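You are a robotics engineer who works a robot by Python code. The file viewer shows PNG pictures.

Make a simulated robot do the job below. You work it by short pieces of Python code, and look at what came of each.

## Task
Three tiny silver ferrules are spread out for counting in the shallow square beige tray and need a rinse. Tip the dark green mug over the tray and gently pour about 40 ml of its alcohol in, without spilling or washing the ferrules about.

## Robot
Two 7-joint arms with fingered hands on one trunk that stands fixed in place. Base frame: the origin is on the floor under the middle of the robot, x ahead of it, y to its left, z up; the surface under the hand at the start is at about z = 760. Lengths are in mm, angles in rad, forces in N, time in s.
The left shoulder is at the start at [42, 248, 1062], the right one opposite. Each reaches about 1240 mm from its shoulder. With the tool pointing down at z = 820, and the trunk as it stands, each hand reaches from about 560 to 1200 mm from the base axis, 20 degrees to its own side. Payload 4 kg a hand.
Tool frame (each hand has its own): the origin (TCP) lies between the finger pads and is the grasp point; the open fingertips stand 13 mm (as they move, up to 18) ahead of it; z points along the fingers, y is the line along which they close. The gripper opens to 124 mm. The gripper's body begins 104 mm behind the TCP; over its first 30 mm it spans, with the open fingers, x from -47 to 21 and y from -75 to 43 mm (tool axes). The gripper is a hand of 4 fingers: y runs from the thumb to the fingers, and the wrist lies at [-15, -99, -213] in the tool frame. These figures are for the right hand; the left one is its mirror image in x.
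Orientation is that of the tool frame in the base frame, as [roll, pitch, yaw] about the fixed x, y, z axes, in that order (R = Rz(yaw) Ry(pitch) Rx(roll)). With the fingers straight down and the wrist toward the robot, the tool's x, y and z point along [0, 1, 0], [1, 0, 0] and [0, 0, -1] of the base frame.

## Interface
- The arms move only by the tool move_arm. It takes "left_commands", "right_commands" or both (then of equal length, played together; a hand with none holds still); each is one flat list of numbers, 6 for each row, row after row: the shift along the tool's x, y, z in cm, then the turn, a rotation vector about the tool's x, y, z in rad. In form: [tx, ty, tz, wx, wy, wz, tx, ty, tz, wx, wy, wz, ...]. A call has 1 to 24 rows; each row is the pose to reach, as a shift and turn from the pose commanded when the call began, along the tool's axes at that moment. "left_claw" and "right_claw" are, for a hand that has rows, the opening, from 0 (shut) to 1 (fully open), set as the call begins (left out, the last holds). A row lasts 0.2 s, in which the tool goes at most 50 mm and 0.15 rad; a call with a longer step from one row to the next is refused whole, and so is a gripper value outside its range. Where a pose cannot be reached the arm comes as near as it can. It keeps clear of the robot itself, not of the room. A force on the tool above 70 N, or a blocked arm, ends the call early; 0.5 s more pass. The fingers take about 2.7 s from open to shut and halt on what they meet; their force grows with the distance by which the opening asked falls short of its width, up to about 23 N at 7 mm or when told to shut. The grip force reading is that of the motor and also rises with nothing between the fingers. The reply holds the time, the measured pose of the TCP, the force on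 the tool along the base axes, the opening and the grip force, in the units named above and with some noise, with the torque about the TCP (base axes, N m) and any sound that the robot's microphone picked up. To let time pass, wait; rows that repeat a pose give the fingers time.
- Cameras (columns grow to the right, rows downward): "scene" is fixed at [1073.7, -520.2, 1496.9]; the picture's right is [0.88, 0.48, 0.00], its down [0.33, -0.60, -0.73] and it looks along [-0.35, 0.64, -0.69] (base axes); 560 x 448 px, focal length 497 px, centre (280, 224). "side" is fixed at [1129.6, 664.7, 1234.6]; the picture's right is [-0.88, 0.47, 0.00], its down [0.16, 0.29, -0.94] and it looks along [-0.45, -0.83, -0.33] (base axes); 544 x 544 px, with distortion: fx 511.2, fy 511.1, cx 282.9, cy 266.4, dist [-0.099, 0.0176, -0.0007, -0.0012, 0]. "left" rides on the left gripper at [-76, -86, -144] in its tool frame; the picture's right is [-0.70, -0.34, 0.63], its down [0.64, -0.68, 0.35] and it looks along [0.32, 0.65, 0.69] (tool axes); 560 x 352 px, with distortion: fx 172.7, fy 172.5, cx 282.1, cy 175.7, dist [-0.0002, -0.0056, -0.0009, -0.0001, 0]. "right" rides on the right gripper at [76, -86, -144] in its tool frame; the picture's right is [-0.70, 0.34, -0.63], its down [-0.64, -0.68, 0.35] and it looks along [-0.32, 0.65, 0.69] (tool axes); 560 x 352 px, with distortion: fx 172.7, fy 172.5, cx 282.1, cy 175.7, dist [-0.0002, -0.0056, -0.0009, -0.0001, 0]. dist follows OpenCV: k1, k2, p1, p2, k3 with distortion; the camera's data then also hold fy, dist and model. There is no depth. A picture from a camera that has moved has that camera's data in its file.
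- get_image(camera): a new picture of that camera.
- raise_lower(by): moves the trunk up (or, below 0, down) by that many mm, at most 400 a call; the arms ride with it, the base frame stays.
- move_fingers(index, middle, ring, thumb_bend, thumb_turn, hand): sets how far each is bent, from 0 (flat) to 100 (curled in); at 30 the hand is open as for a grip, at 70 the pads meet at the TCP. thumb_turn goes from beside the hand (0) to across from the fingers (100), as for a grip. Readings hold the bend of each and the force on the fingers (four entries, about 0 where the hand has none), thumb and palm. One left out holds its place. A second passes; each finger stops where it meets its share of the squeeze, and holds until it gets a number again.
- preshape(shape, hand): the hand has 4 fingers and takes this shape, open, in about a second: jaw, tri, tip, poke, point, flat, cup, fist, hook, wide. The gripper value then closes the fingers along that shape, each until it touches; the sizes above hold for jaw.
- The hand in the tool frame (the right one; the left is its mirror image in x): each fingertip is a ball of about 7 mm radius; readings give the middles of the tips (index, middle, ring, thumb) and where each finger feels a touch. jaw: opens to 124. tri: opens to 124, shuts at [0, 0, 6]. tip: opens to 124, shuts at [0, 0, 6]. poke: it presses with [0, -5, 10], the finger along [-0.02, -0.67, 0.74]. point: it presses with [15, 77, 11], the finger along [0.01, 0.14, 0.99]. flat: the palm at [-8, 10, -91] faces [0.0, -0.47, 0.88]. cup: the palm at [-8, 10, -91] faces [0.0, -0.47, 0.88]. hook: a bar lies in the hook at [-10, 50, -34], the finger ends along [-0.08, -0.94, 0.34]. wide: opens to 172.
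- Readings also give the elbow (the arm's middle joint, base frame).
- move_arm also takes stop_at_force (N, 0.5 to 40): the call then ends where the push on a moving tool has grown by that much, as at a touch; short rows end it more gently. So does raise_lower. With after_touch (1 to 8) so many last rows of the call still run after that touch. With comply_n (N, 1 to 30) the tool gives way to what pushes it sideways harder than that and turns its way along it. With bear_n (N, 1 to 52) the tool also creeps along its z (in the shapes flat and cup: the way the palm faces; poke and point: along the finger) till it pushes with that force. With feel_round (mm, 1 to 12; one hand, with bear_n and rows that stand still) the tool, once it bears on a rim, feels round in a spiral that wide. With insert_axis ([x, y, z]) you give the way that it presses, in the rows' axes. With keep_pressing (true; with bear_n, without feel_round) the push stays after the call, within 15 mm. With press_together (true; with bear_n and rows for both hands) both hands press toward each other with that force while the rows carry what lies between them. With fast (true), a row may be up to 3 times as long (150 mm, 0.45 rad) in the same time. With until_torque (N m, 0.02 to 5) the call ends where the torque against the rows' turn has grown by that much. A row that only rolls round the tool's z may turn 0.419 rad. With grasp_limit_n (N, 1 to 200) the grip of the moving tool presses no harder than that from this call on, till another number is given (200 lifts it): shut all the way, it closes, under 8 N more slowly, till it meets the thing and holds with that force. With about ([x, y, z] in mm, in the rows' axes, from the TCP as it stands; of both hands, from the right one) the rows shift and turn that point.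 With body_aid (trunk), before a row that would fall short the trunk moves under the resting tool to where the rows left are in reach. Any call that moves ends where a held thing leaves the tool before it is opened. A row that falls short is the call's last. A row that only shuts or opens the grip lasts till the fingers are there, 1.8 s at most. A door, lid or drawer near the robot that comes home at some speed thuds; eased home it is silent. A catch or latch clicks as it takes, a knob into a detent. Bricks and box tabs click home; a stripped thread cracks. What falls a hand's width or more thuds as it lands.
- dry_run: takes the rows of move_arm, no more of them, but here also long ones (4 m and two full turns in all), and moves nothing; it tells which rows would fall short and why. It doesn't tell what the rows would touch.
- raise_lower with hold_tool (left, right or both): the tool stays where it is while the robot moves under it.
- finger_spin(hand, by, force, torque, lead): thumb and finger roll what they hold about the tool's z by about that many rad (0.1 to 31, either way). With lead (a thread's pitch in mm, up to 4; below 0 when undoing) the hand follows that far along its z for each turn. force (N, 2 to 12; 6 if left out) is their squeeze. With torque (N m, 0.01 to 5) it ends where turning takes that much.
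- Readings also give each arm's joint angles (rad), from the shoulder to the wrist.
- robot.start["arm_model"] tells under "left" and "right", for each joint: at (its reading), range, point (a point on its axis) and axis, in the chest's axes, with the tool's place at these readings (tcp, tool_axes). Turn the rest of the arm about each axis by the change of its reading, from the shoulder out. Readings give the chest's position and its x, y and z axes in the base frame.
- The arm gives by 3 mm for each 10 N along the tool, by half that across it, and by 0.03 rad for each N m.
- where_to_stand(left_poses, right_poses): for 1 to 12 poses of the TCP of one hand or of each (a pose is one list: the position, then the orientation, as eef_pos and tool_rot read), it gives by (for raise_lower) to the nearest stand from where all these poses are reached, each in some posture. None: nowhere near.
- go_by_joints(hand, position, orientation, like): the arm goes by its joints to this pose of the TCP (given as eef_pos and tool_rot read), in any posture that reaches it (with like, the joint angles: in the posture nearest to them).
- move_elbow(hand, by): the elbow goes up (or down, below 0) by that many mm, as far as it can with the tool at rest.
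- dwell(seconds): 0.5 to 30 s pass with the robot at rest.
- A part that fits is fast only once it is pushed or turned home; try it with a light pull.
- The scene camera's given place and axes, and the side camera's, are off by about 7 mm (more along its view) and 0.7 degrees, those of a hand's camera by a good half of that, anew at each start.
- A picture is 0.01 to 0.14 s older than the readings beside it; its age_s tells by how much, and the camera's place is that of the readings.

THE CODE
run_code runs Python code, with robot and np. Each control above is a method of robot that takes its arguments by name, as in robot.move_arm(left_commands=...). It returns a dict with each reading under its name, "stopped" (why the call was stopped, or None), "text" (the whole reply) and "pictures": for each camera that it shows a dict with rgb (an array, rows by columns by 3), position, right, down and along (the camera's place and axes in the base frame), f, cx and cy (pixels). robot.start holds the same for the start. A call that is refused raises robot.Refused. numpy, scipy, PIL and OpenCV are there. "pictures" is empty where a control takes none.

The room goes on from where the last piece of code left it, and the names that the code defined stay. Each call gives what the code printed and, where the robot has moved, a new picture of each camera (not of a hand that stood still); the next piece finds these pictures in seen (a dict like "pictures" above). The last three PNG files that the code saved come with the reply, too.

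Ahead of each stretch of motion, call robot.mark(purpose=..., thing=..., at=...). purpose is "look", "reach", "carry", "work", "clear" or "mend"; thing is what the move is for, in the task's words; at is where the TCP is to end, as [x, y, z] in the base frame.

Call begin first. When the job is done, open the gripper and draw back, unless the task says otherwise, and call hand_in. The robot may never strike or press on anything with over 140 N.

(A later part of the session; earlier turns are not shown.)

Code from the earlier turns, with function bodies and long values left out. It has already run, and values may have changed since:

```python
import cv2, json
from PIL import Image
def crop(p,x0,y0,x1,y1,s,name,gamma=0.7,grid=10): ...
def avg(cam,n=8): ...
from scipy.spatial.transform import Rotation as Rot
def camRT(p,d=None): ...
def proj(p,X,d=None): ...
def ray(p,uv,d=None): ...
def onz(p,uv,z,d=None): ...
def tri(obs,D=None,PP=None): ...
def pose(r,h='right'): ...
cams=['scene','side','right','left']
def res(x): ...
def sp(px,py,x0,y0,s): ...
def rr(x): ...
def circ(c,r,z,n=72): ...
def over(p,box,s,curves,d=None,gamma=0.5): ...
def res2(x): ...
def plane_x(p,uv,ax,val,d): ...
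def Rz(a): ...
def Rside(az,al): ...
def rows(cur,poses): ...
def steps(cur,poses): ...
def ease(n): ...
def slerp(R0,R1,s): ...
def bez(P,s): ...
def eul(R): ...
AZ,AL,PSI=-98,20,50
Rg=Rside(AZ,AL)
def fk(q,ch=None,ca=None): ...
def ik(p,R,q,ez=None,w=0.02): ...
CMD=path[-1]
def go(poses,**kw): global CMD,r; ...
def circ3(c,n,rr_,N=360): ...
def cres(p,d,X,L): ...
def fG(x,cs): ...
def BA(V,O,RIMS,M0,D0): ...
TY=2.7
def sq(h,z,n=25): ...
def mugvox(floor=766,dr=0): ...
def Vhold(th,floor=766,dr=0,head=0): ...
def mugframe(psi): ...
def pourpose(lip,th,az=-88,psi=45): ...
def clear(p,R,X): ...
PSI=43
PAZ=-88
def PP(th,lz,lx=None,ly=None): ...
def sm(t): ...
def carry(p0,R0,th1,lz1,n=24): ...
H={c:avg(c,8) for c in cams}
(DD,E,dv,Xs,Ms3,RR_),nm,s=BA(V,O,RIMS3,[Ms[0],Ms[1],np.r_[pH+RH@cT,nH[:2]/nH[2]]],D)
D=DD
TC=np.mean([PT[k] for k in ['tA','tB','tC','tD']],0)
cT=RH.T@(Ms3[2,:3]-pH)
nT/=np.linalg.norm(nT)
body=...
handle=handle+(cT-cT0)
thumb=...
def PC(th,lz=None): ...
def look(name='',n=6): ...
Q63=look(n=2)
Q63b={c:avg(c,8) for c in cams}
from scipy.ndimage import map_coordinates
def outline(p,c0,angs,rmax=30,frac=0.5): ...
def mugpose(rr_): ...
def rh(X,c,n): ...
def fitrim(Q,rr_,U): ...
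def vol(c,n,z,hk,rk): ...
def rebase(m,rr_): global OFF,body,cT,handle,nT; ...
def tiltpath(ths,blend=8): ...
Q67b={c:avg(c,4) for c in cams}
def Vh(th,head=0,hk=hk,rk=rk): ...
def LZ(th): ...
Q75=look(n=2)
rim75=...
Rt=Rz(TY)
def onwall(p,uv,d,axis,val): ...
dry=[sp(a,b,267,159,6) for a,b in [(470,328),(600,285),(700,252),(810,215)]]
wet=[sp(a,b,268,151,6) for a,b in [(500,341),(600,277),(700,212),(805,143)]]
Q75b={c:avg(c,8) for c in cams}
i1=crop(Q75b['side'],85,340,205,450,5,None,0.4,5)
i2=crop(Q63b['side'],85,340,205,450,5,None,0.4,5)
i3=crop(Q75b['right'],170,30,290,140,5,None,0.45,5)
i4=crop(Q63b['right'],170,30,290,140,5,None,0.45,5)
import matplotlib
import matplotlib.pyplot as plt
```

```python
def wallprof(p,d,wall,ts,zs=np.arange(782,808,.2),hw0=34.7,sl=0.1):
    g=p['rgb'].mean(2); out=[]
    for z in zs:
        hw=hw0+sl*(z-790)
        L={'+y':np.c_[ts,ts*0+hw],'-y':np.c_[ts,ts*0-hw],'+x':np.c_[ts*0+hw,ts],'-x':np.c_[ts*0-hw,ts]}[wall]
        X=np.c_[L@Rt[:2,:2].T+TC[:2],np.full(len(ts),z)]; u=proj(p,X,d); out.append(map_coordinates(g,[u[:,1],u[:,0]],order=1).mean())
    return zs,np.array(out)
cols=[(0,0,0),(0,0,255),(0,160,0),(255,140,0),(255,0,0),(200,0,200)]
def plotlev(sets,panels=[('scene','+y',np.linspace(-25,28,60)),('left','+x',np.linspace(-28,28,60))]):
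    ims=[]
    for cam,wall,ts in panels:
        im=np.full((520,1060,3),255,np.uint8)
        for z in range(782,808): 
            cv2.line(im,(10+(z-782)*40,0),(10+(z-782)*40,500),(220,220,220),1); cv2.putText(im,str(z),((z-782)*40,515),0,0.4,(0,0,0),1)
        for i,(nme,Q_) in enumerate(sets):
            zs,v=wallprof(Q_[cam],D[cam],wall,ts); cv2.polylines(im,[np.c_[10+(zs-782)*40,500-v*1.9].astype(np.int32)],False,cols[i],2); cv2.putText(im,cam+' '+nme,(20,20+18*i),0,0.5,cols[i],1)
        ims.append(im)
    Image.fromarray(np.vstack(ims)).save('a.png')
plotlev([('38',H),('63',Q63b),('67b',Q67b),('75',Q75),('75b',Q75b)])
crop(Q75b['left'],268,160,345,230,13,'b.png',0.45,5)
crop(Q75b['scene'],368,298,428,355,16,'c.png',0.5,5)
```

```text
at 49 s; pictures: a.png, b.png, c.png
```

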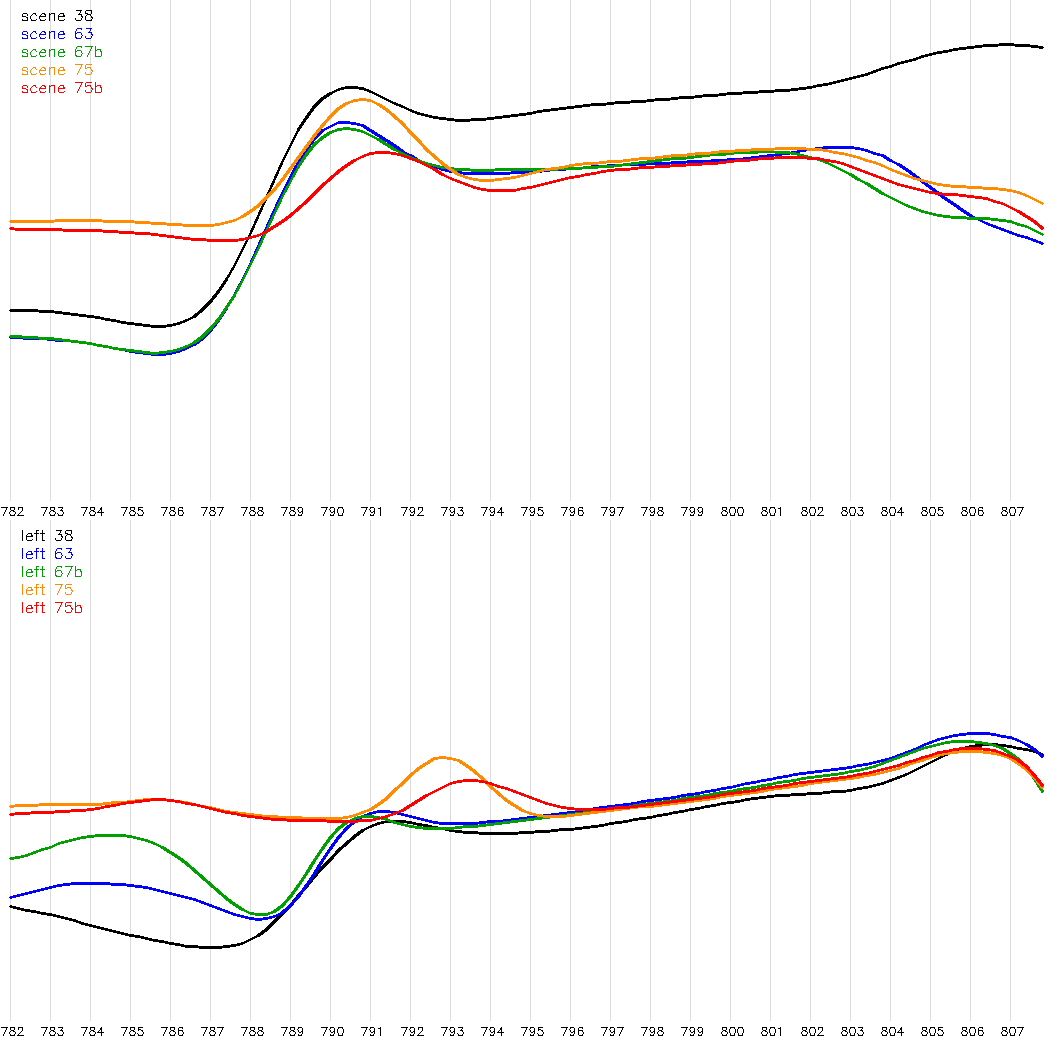

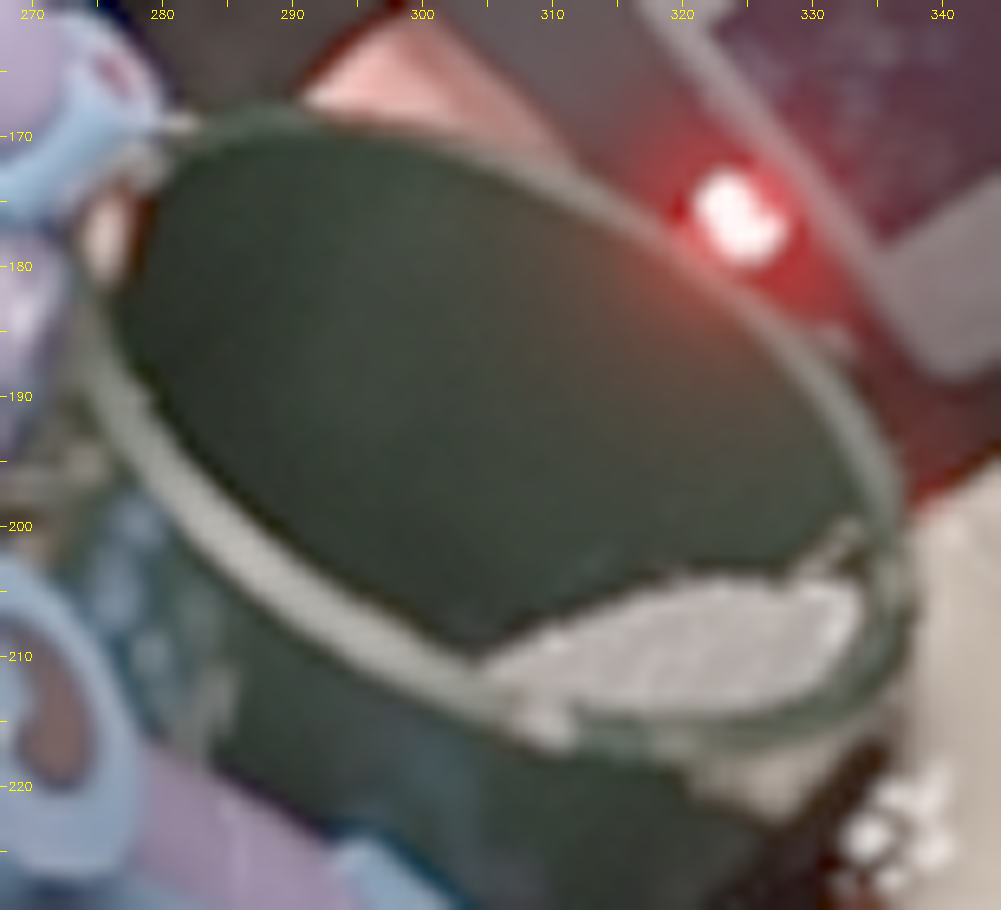

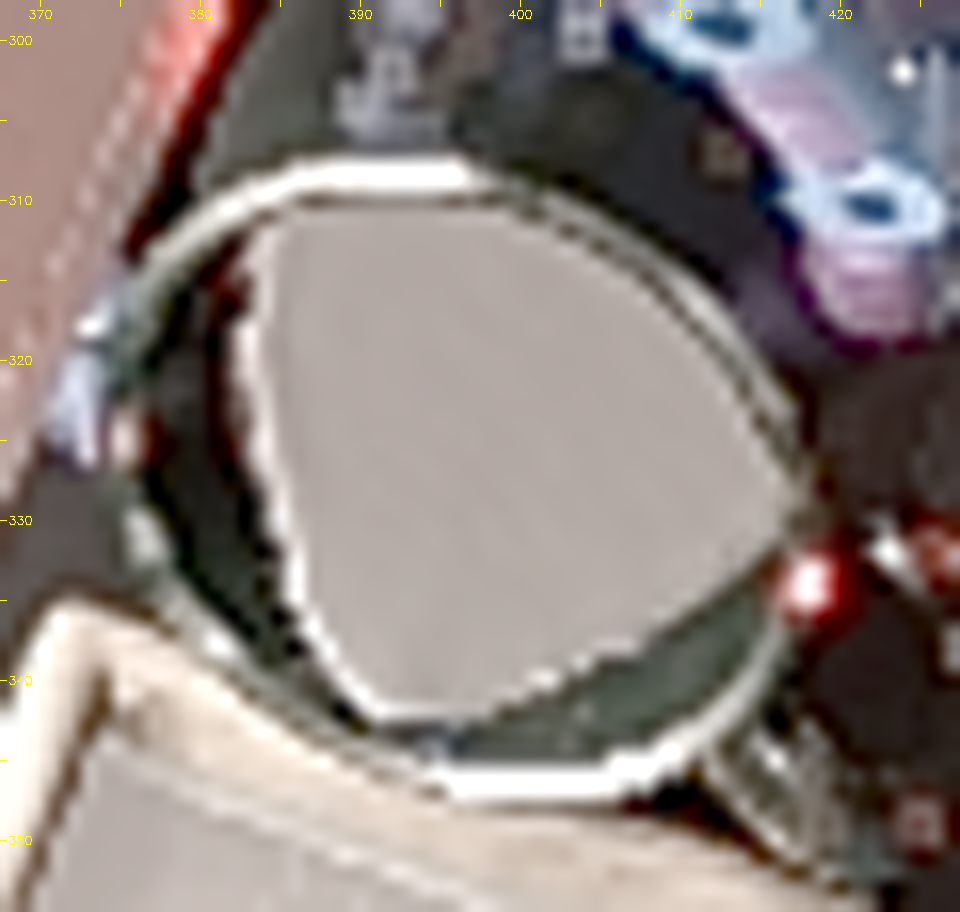

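```python
rim75b={'scene':[sp(a,b,368,298,16) for a,b in [(115,380),(140,285),(210,220),(300,180),(400,173),(500,187),(600,235),(700,310),(775,400),(808,500),(795,620),(745,710),(660,762),(560,781),(450,775),(350,735),(250,668),(170,580),(125,480)]],
'left':[sp(a,b,268,160,13) for a,b in [(92,300),(100,230),(150,160),(250,122),(350,130),(460,160),(580,205),(700,280),(810,380),(880,490),(897,590),(872,670),(800,725),(700,738),(580,725),(450,690),(320,620),(200,520),(120,410)]]}
m75=fitrim(Q75b,Q75['r'],rim75b)
rebase(m75,Q75['r']); LX,LY=1019,-57.0
def LZ(th): return float(np.interp(th,[38,45,50,55,58,62,66,70,75,80],[868,856,848,840,835,830,826.5,824.5,823,822]))
TH=float(np.degrees(np.arccos((CMD[1]@nT)[2]))); print(TH)
print([[round(float(clear(*PP(t,LZ(t)),X)),1) for X in(body,handle,thumb)] for t in (TH,TH+2,TH+6)])
inc=np.r_[0.05,0.1,0.2,0.3,[0.33]*12,0.25,0.15]; ths=TH+np.r_[0,np.cumsum(inc)]
go(tiltpath(ths,blend=5)); TH=ths[-1]
rw3=robot.dwell(seconds=3); print(rw3['left_mean force'],rw3['right_mean force'],rw3['t']); r=rw3
Q78=look(n=4)
import shutil; shutil.copy('a.png','c.png')
plotlev([('63',Q63b),('75b',Q75b),('78',Q78)])
```

```text
dc [-0.96  0.43  0.94] tilt [71.31 74.99] az -90.3 rms 0.35
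clear [11.6, 9.4, 11.1] lip [1017.73  -54.06  824.18]
71.30796281746879
[[11.6, 8.7, 7.2], [11.7, 9.3, 7.8], [12.1, 10.5, 9.1]]
start diff [ 0.15  3.12 -0.14] [ 0.01 -0.51 -2.35]
t 53.1 pos [1012.8  -21.7  852.7] err [0.52 0.82 3.12] [ 0.25 -0.04  0.38] F [-0.3, 0.1, -3.2] T [-0.02, 0.03, 0.0] w 78.6 22.7 [13.7, 3.4, 0.9, 0.0, 18.4, 0.0]
   left_touch: [[-8.0, 39.0, 5.5], [7.7, 36.8, 6.5], [24.0, 33.6, 2.1], [-3.1, -27.4, -14.1]]
[0.01, -0.04, -3.14] [-0.11, -0.01, -0.05] 56.2
tilt 76.51 lip [1019.86  -58.64  825.06]
(np.int64(263), np.int64(149))
at 56 s; pictures: scene, left, side, b.png, c.png, a.png
```

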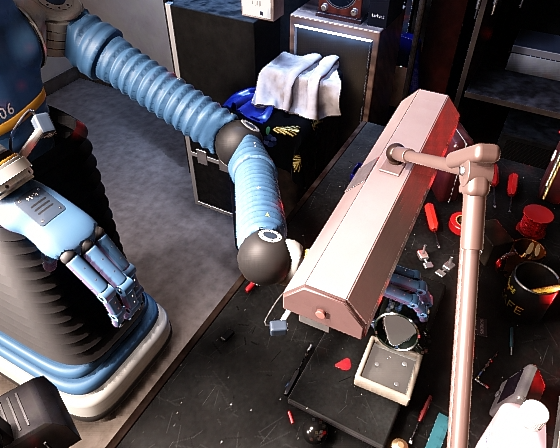

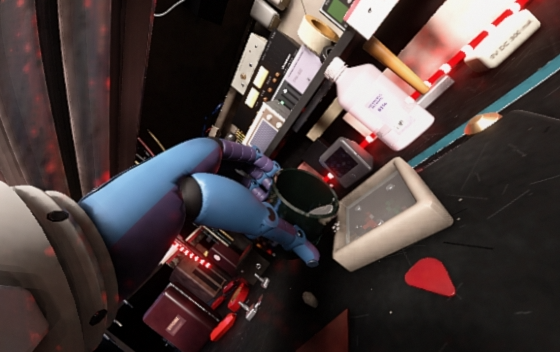

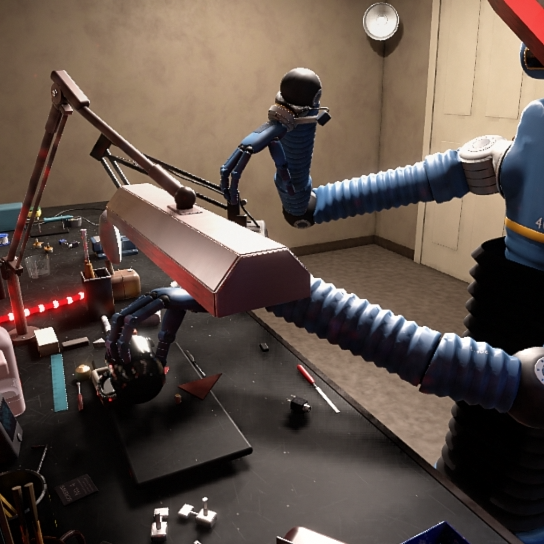

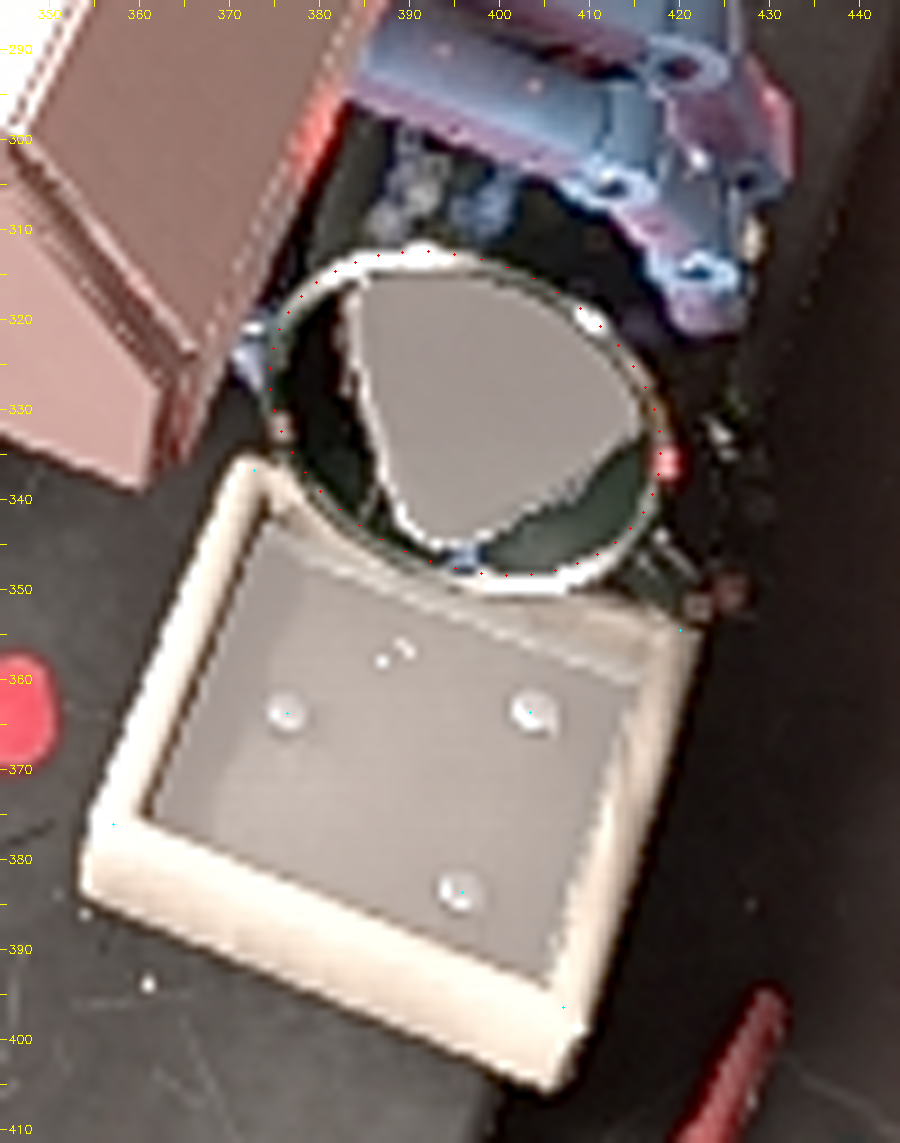

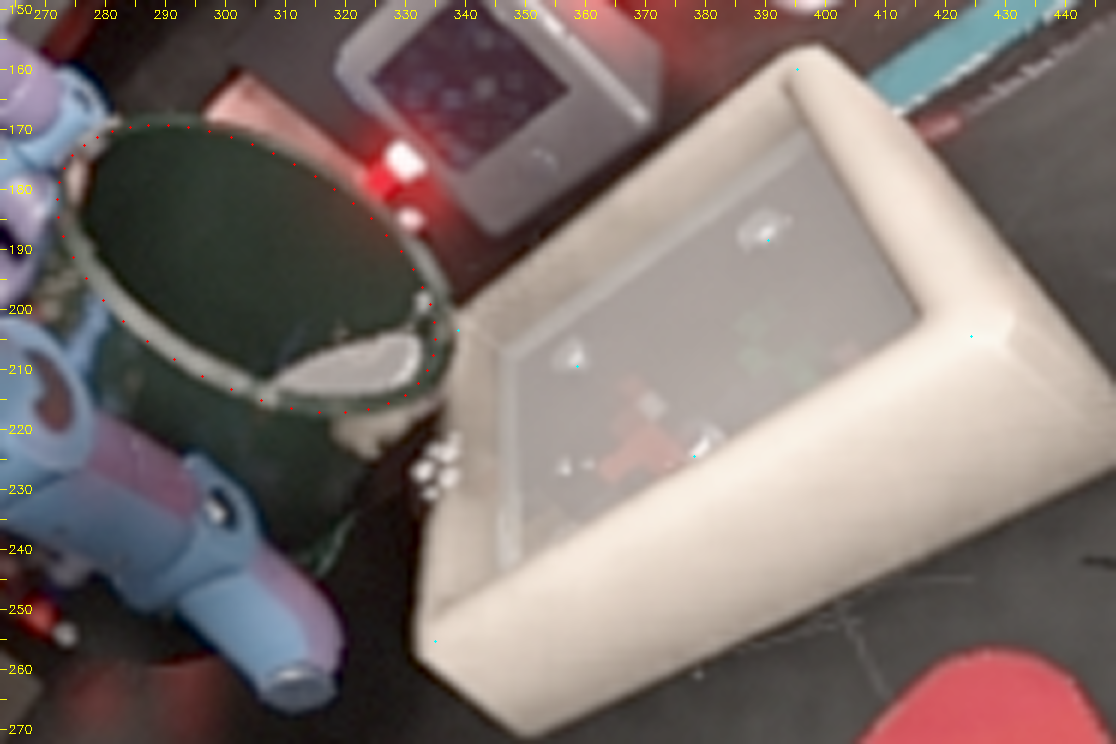

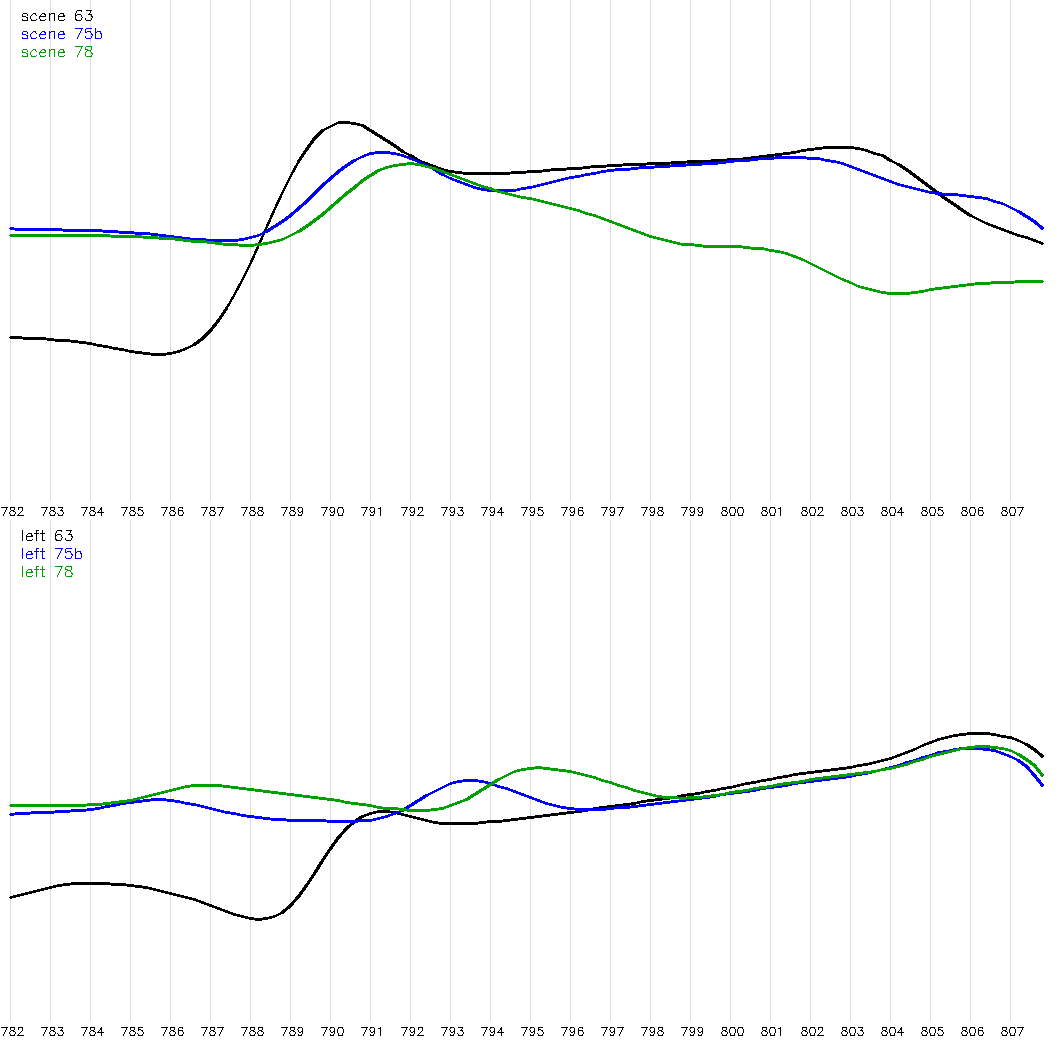

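```python
inc=np.r_[0.15,0.3,0.35,0.35,0.3,0.15]; ths=TH+np.r_[0,np.cumsum(inc)]
OFF=pose(r,'left')[0]-CMD[0]-np.array([0.5,-1.2,1.0])
go(tiltpath(ths,blend=5)); TH=ths[-1]
rw4=robot.dwell(seconds=2.5); print(rw4['left_mean force'],rw4['right_mean force'],rw4['t']); r=rw4
Q80=look(n=4)
shutil.copy('a.png','c.png')
plotlev([('63',Q63b),('75b',Q75b),('78',Q78),('80',Q80)],[('scene','+y',np.linspace(22,30,20)),('left','+x',np.linspace(-28,28,60))])
```

```text
start diff [ 0.17 -0.62  1.25] [0. 0. 0.]
t 57.7 pos [1013.1  -22.7  850.9] err [ 0.96 -0.01  1.85] [ 0.01 -0.23  0.3 ] F [0.3, 0.8, -3.3] T [-0.04, 0.06, -0.01] w 78.6 23.1 [13.7, 3.4, 1.1, 0.0, 18.5, 0.0]
   left_touch: [[-7.5, 39.3, 5.3], [7.7, 37.2, 7.0], [23.3, 34.2, 2.3], [-3.2, -27.1, -14.1]]
[-0.02, -0.17, -3.22] [0.07, 0.02, 0.05] 60.3
tilt 77.92 lip [1020.11  -59.15  822.56]
(np.int64(267), np.int64(147))
at 61 s; pictures: scene, side, b.png, c.png, a.png
```

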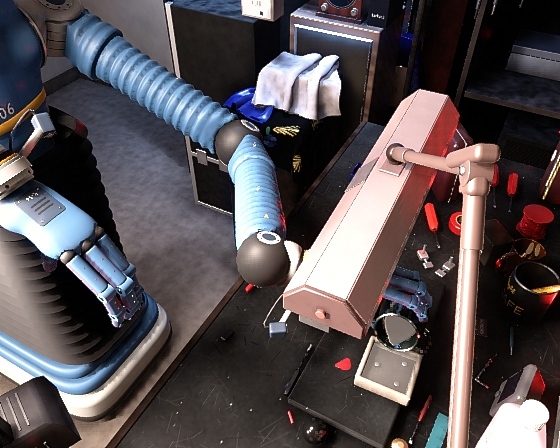

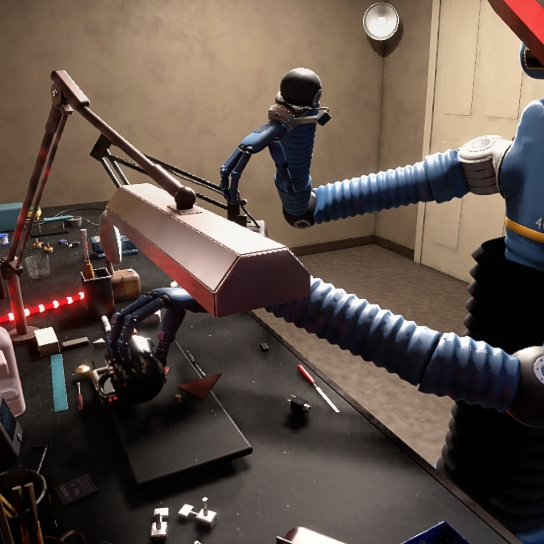

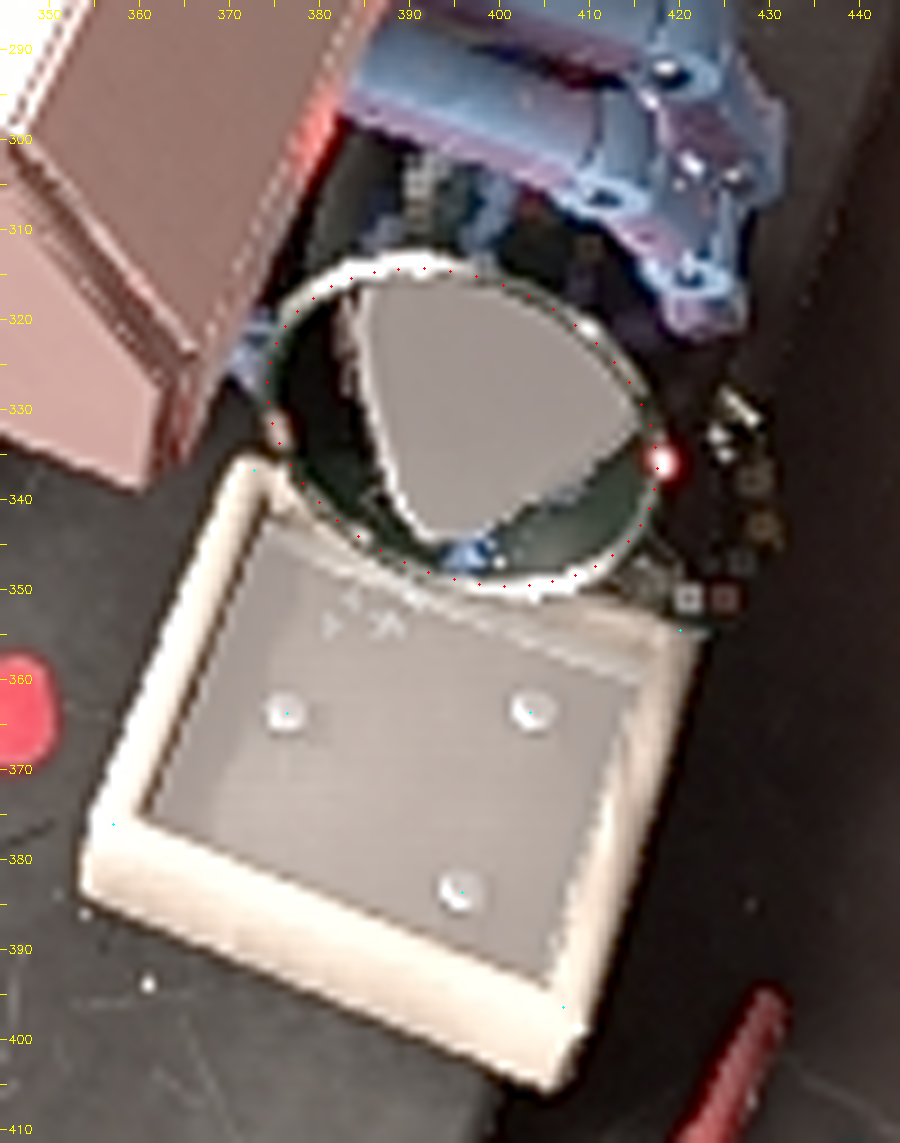

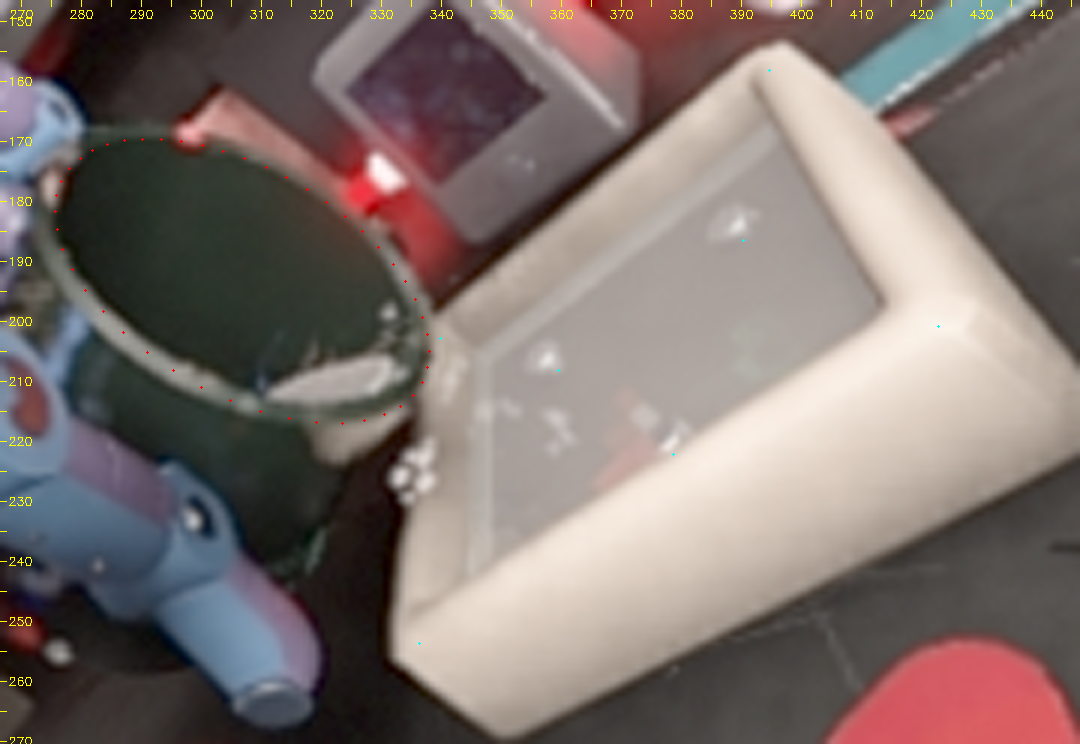

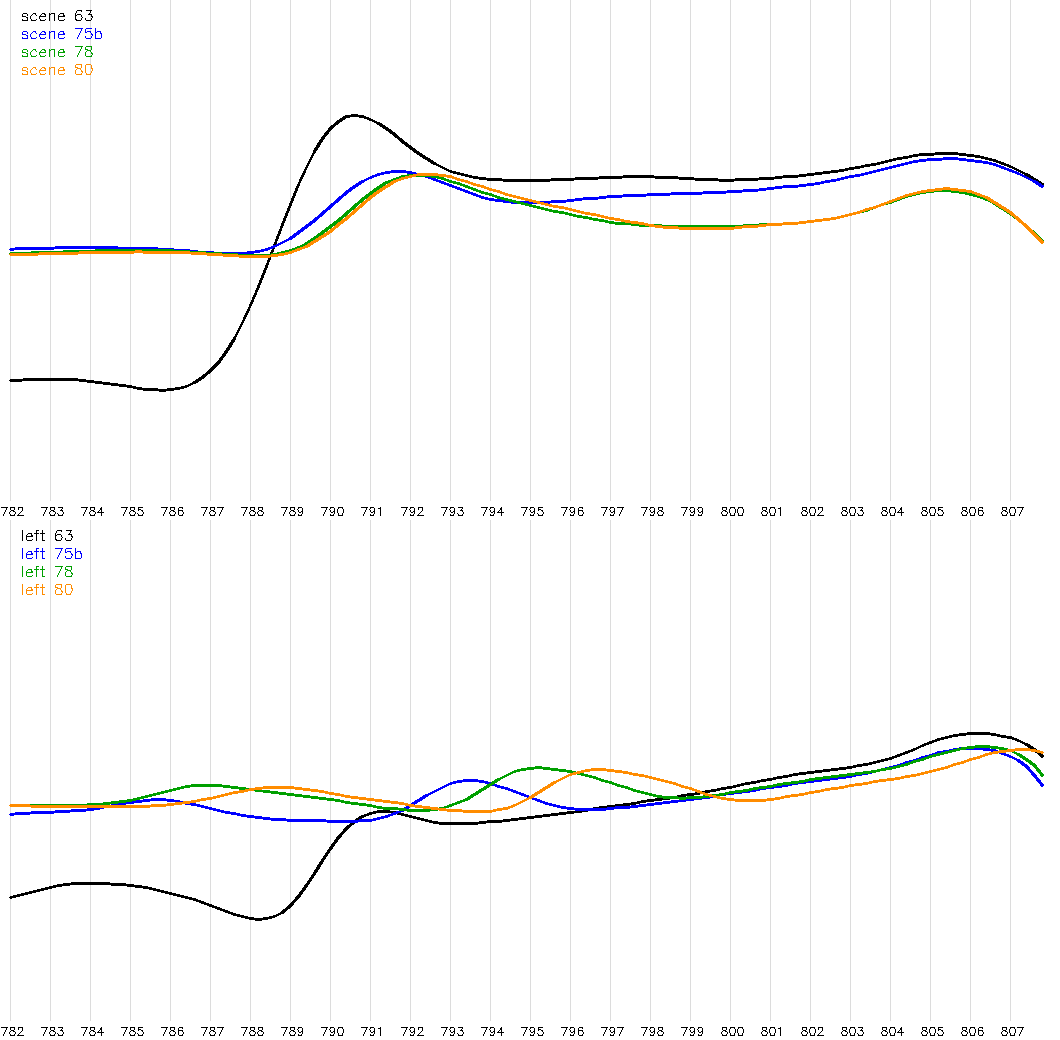

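```python
OFF=np.array([0.5,0.8,2.0])
def LZ(th): return float(np.interp(th,[38,45,50,55,58,62,66,70,75,80],[870,858,849,841,836.5,831.5,828,825.5,823.3,822]))
ths=np.r_[TH,TH+(45-TH)*ease(10)]
up=tiltpath(ths,blend=4)
print([round(float(min(clear(p+OFF,R,X) for X in(body,handle,thumb))),1) for p,R in up],steps(CMD,up))
# place pose: mug upright at its first place, handle as it was
F0=mugframe(PSI)
Rpl=Rz(AZ-PSI)@F0.T
M0c=Ms3[0,:3]; ppl=M0c+[1,0,0]-Rpl@cT-np.array([2,0.8,2.0])
print('place',ppl,np.degrees(Rot.from_matrix(Rpl@Rg.T).as_rotvec()))
def carry_back(n=22):
    p1,R1=up[-1]; p0=ppl+[0,0,10]; az0=AZ-PSI; out=[]
    Rb=lambda az,th: Rz(az)@Rot.from_euler('y',th,degrees=True).as_matrix()@F0.T
    for t in 1-np.arange(1,n+1)/n:
        s=(1-np.cos(np.pi*t))/2
        out.append((bez([p0,p0+[0,0,65],p0+[70,15,90],p1+[-40,5,45],p1],s),Rb(az0+(PAZ-az0)*sm((t-.1)/.8),45*sm((t-.45)/.55))))
    return out
back=carry_back(); print(steps(up[-1],back))
for p,R in back[::3]:
    Wd=np.r_[body,handle,thumb]@R.T+p
    print(p,'low',Wd[:,2].min().round(1),'clr',round(float(min(clear(p,R,X) for X in(body,handle,thumb))),1),'cam',p+R@[-76,-86,-144])
robot.mark(purpose='work',thing='tip the dark green mug back to stop the pour',at=up[-1][0].tolist())
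go(up)
```

```text
start diff [ 0.48 -1.42 -0.15] [0. 0. 0.]
[8.0, 7.7, 7.3, 6.9, 6.3, 8.1, 11.1, 15.0, 18.1, 19.0] (np.float64(3.6993211833731467), 0.08876927774826686)
place [773.02 -63.17 807.54] [ 4.56 -4.63  0.27]
(np.float64(24.214438152232084), 0.11301056765189665)
[1010.49  -11.51  860.99] low 803.7 clr 17.9 cam [877.23 -97.48 954.58]
[995.57 -11.63 872.79] low 814.1 clr 22.4 cam [859.89 -75.31 979.76]
[953.35 -18.44 888.61] low 831.7 clr 28.9 cam [ 814.37  -30.15 1008.83]
[886.96 -34.2  894.15] low 842.3 clr 57.3 cam [ 758.67   11.49 1018.1 ]
[822.78 -50.83 881.82] low 831.8 clr 46.8 cam [ 712.82   29.79 1005.58]
[785.17 -60.33 855.49] low 805.4 clr 20.4 cam [693.1   40.24 979.25]
[773.87 -62.98 828.8 ] low 778.7 clr -6.3 cam [692.87  46.7  952.56]
[773.02 -63.17 817.54] low 767.5 clr -17.5 cam [692.63  46.96 941.3 ]
t 64.0 pos [1012.7  -10.1  862.3] err [1.38 1.5  2.22] [0.1  0.11 0.05] F [-0.6, 0.7, -3.0] T [0.0, 0.01, 0.02] w 78.9 23.0 [13.8, 4.2, 1.2, 0.1, 18.8, 0.1]
   left_touch: [[-8.2, 39.0, 5.1], [7.8, 37.4, 6.2], [24.8, 34.3, 1.6], [-3.2, -27.1, -14.3]]
at 64 s; pictures: scene, left, side
```

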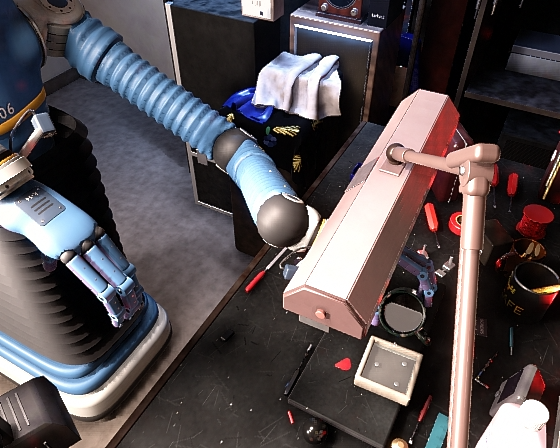

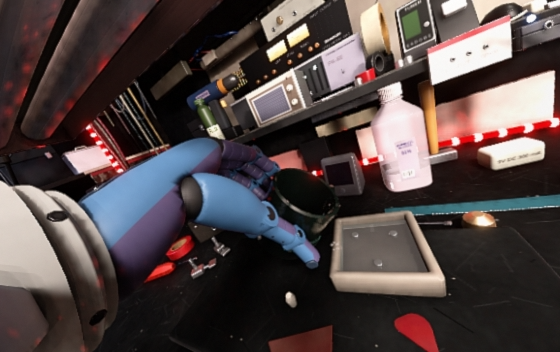

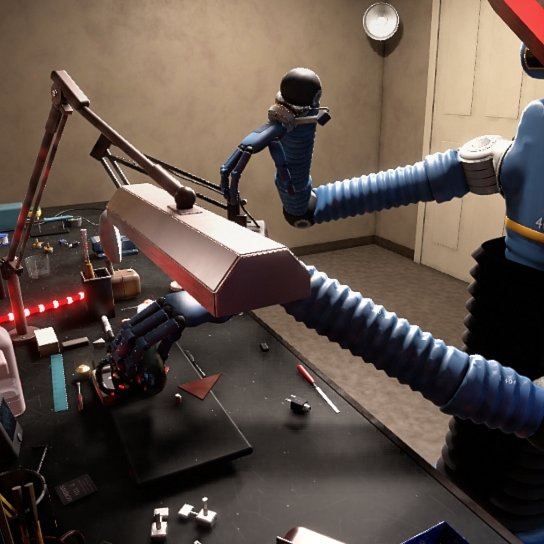

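```python
QE={c:avg(c,8) for c in cams}; rE=r
i1=crop(QE['left'],305,195,460,310,7,'b.png',0.6,5)
i1=crop(QE['scene'],345,320,430,412,6,None,0.9,5); i2=crop(H['scene'],345,320,430,412,6,None,0.9,5); Image.fromarray(np.hstack([i1,i2])).save('c.png')
plotlev([('38',H),('63',Q63b),('end',QE)])
```

```text
at 64 s; pictures: b.png, c.png, a.png
```

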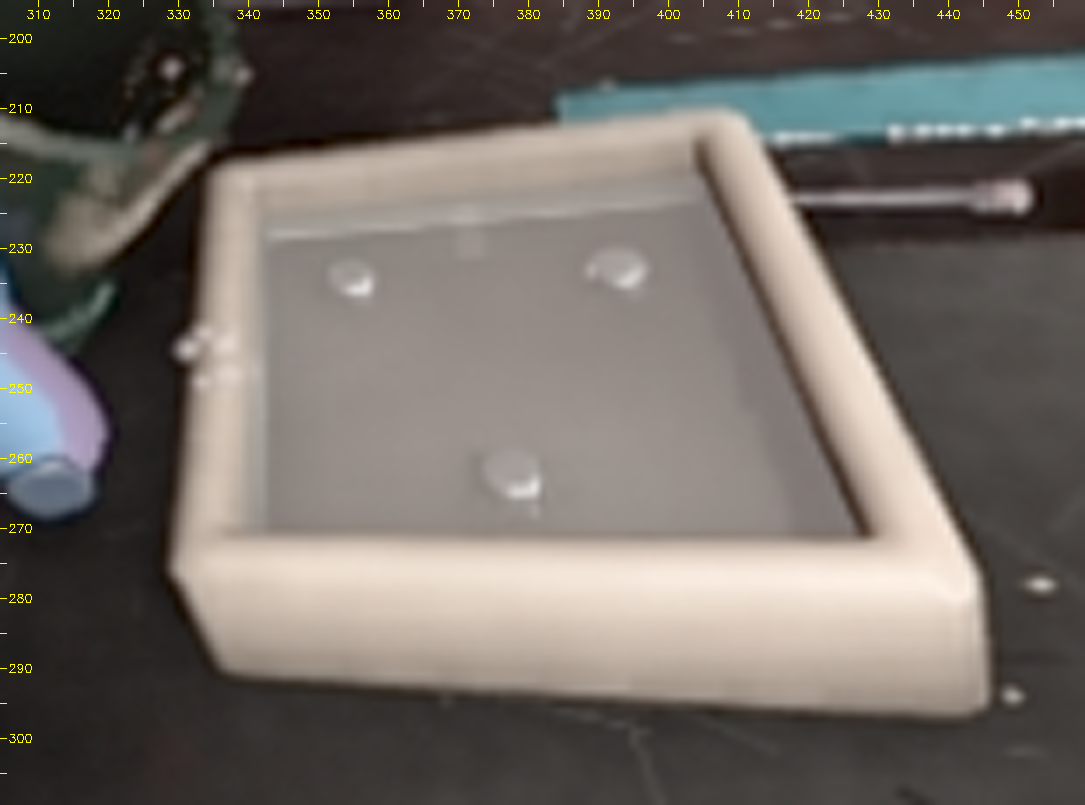

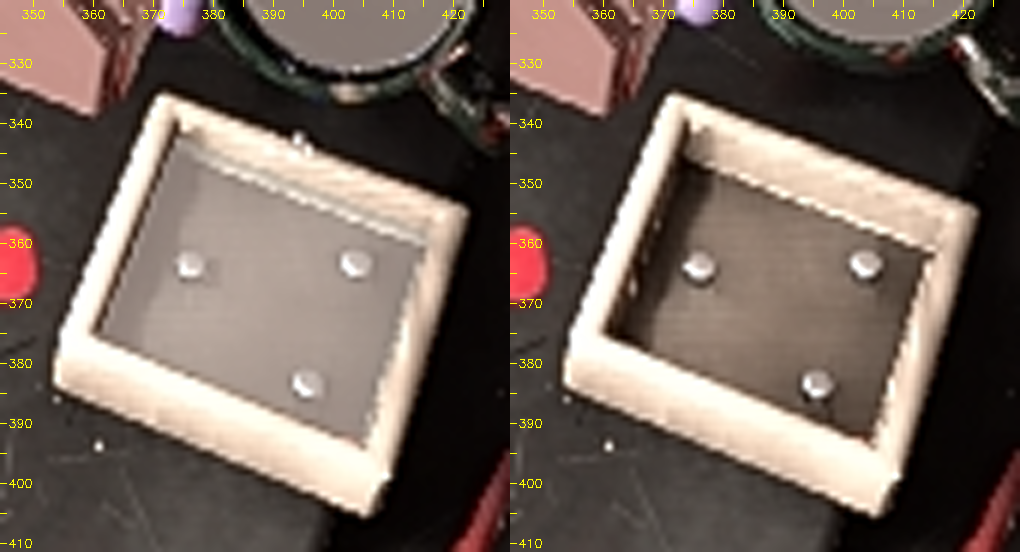

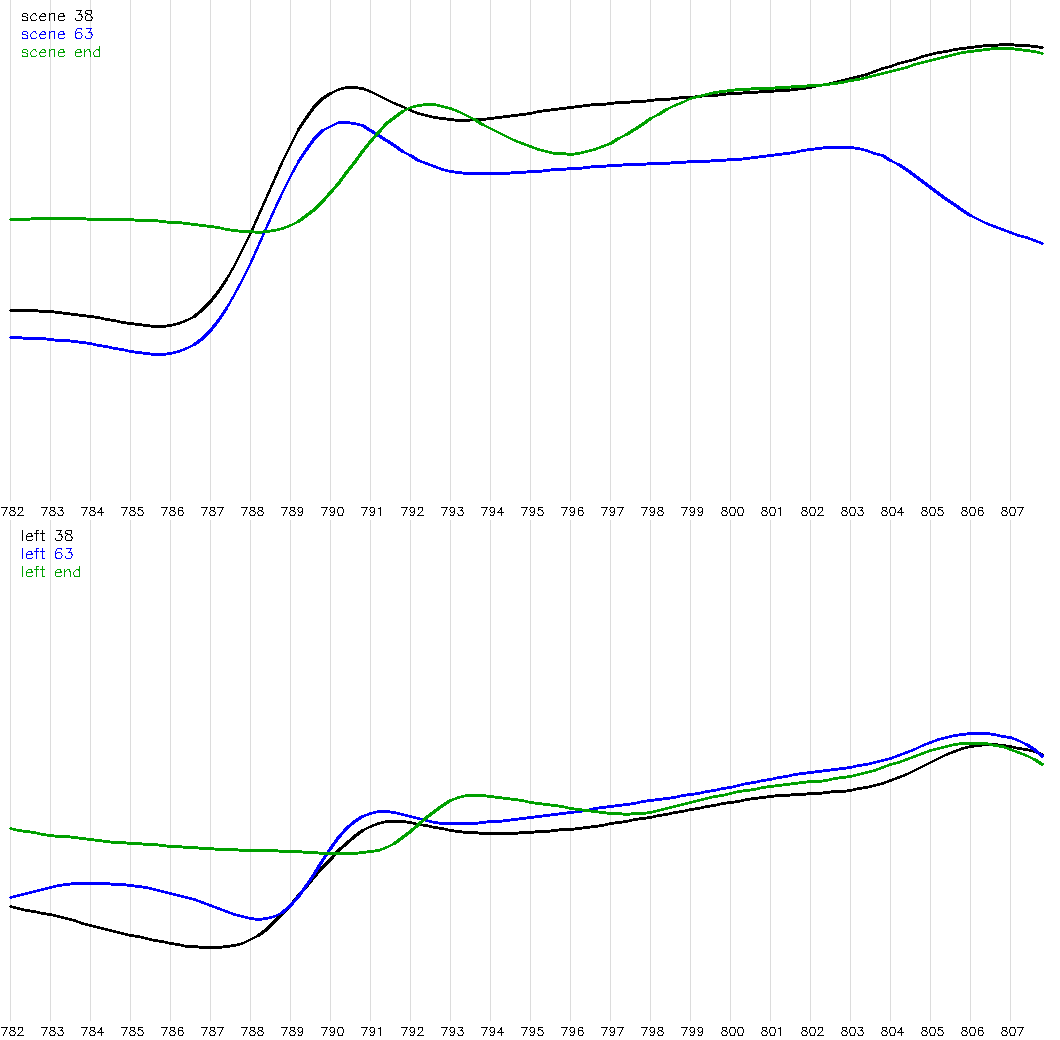

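```python
robot.mark(purpose='carry',thing='dark green mug',at=ppl.tolist())
go(back)
QP={c:avg(c,4) for c in cams}; c_,n_=mugpose(r); print(c_,n_)
cv=[(circ3(c_,n_,33.8,48),(255,0,0)),(circ3(c_-79.5*n_,n_,28,48),(255,0,255))]
i1=over(QP['scene'],(225,250,300,340),8,cv,D['scene'],0.55); i2=over(QP['side'],(225,295,295,385),8,cv,D['side'],0.55)
Image.fromarray(np.hstack([i1,i2])).save('a.png')
i1=over(QP['left'],(260,155,350,245),7,cv,D['left'],0.5); i2=over(QP['right'],(100,75,190,165),7,cv,D['right'],0.5)
Image.fromarray(np.hstack([i1,i2])).save('b.png')
```

```text
t 68.8 pos [772.9 -62.5 818.3] err [-0.12  0.67  0.76] [ 0.22 -0.17  0.11] F [-1.0, 0.8, -2.6] T [0.04, 0.0, 0.02] w 79.5 22.9 [13.9, 3.8, 1.4, 0.0, 17.3, 0.1]
   left_touch: [[-7.4, 39.3, 4.9], [9.2, 37.2, 7.3], [25.6, 34.2, 2.7], [-2.9, -25.4, -14.5]]
[774.99 -68.01 848.22] [-0. -0.  1.]
at 69 s; pictures: scene, left, side, a.png, b.png
```

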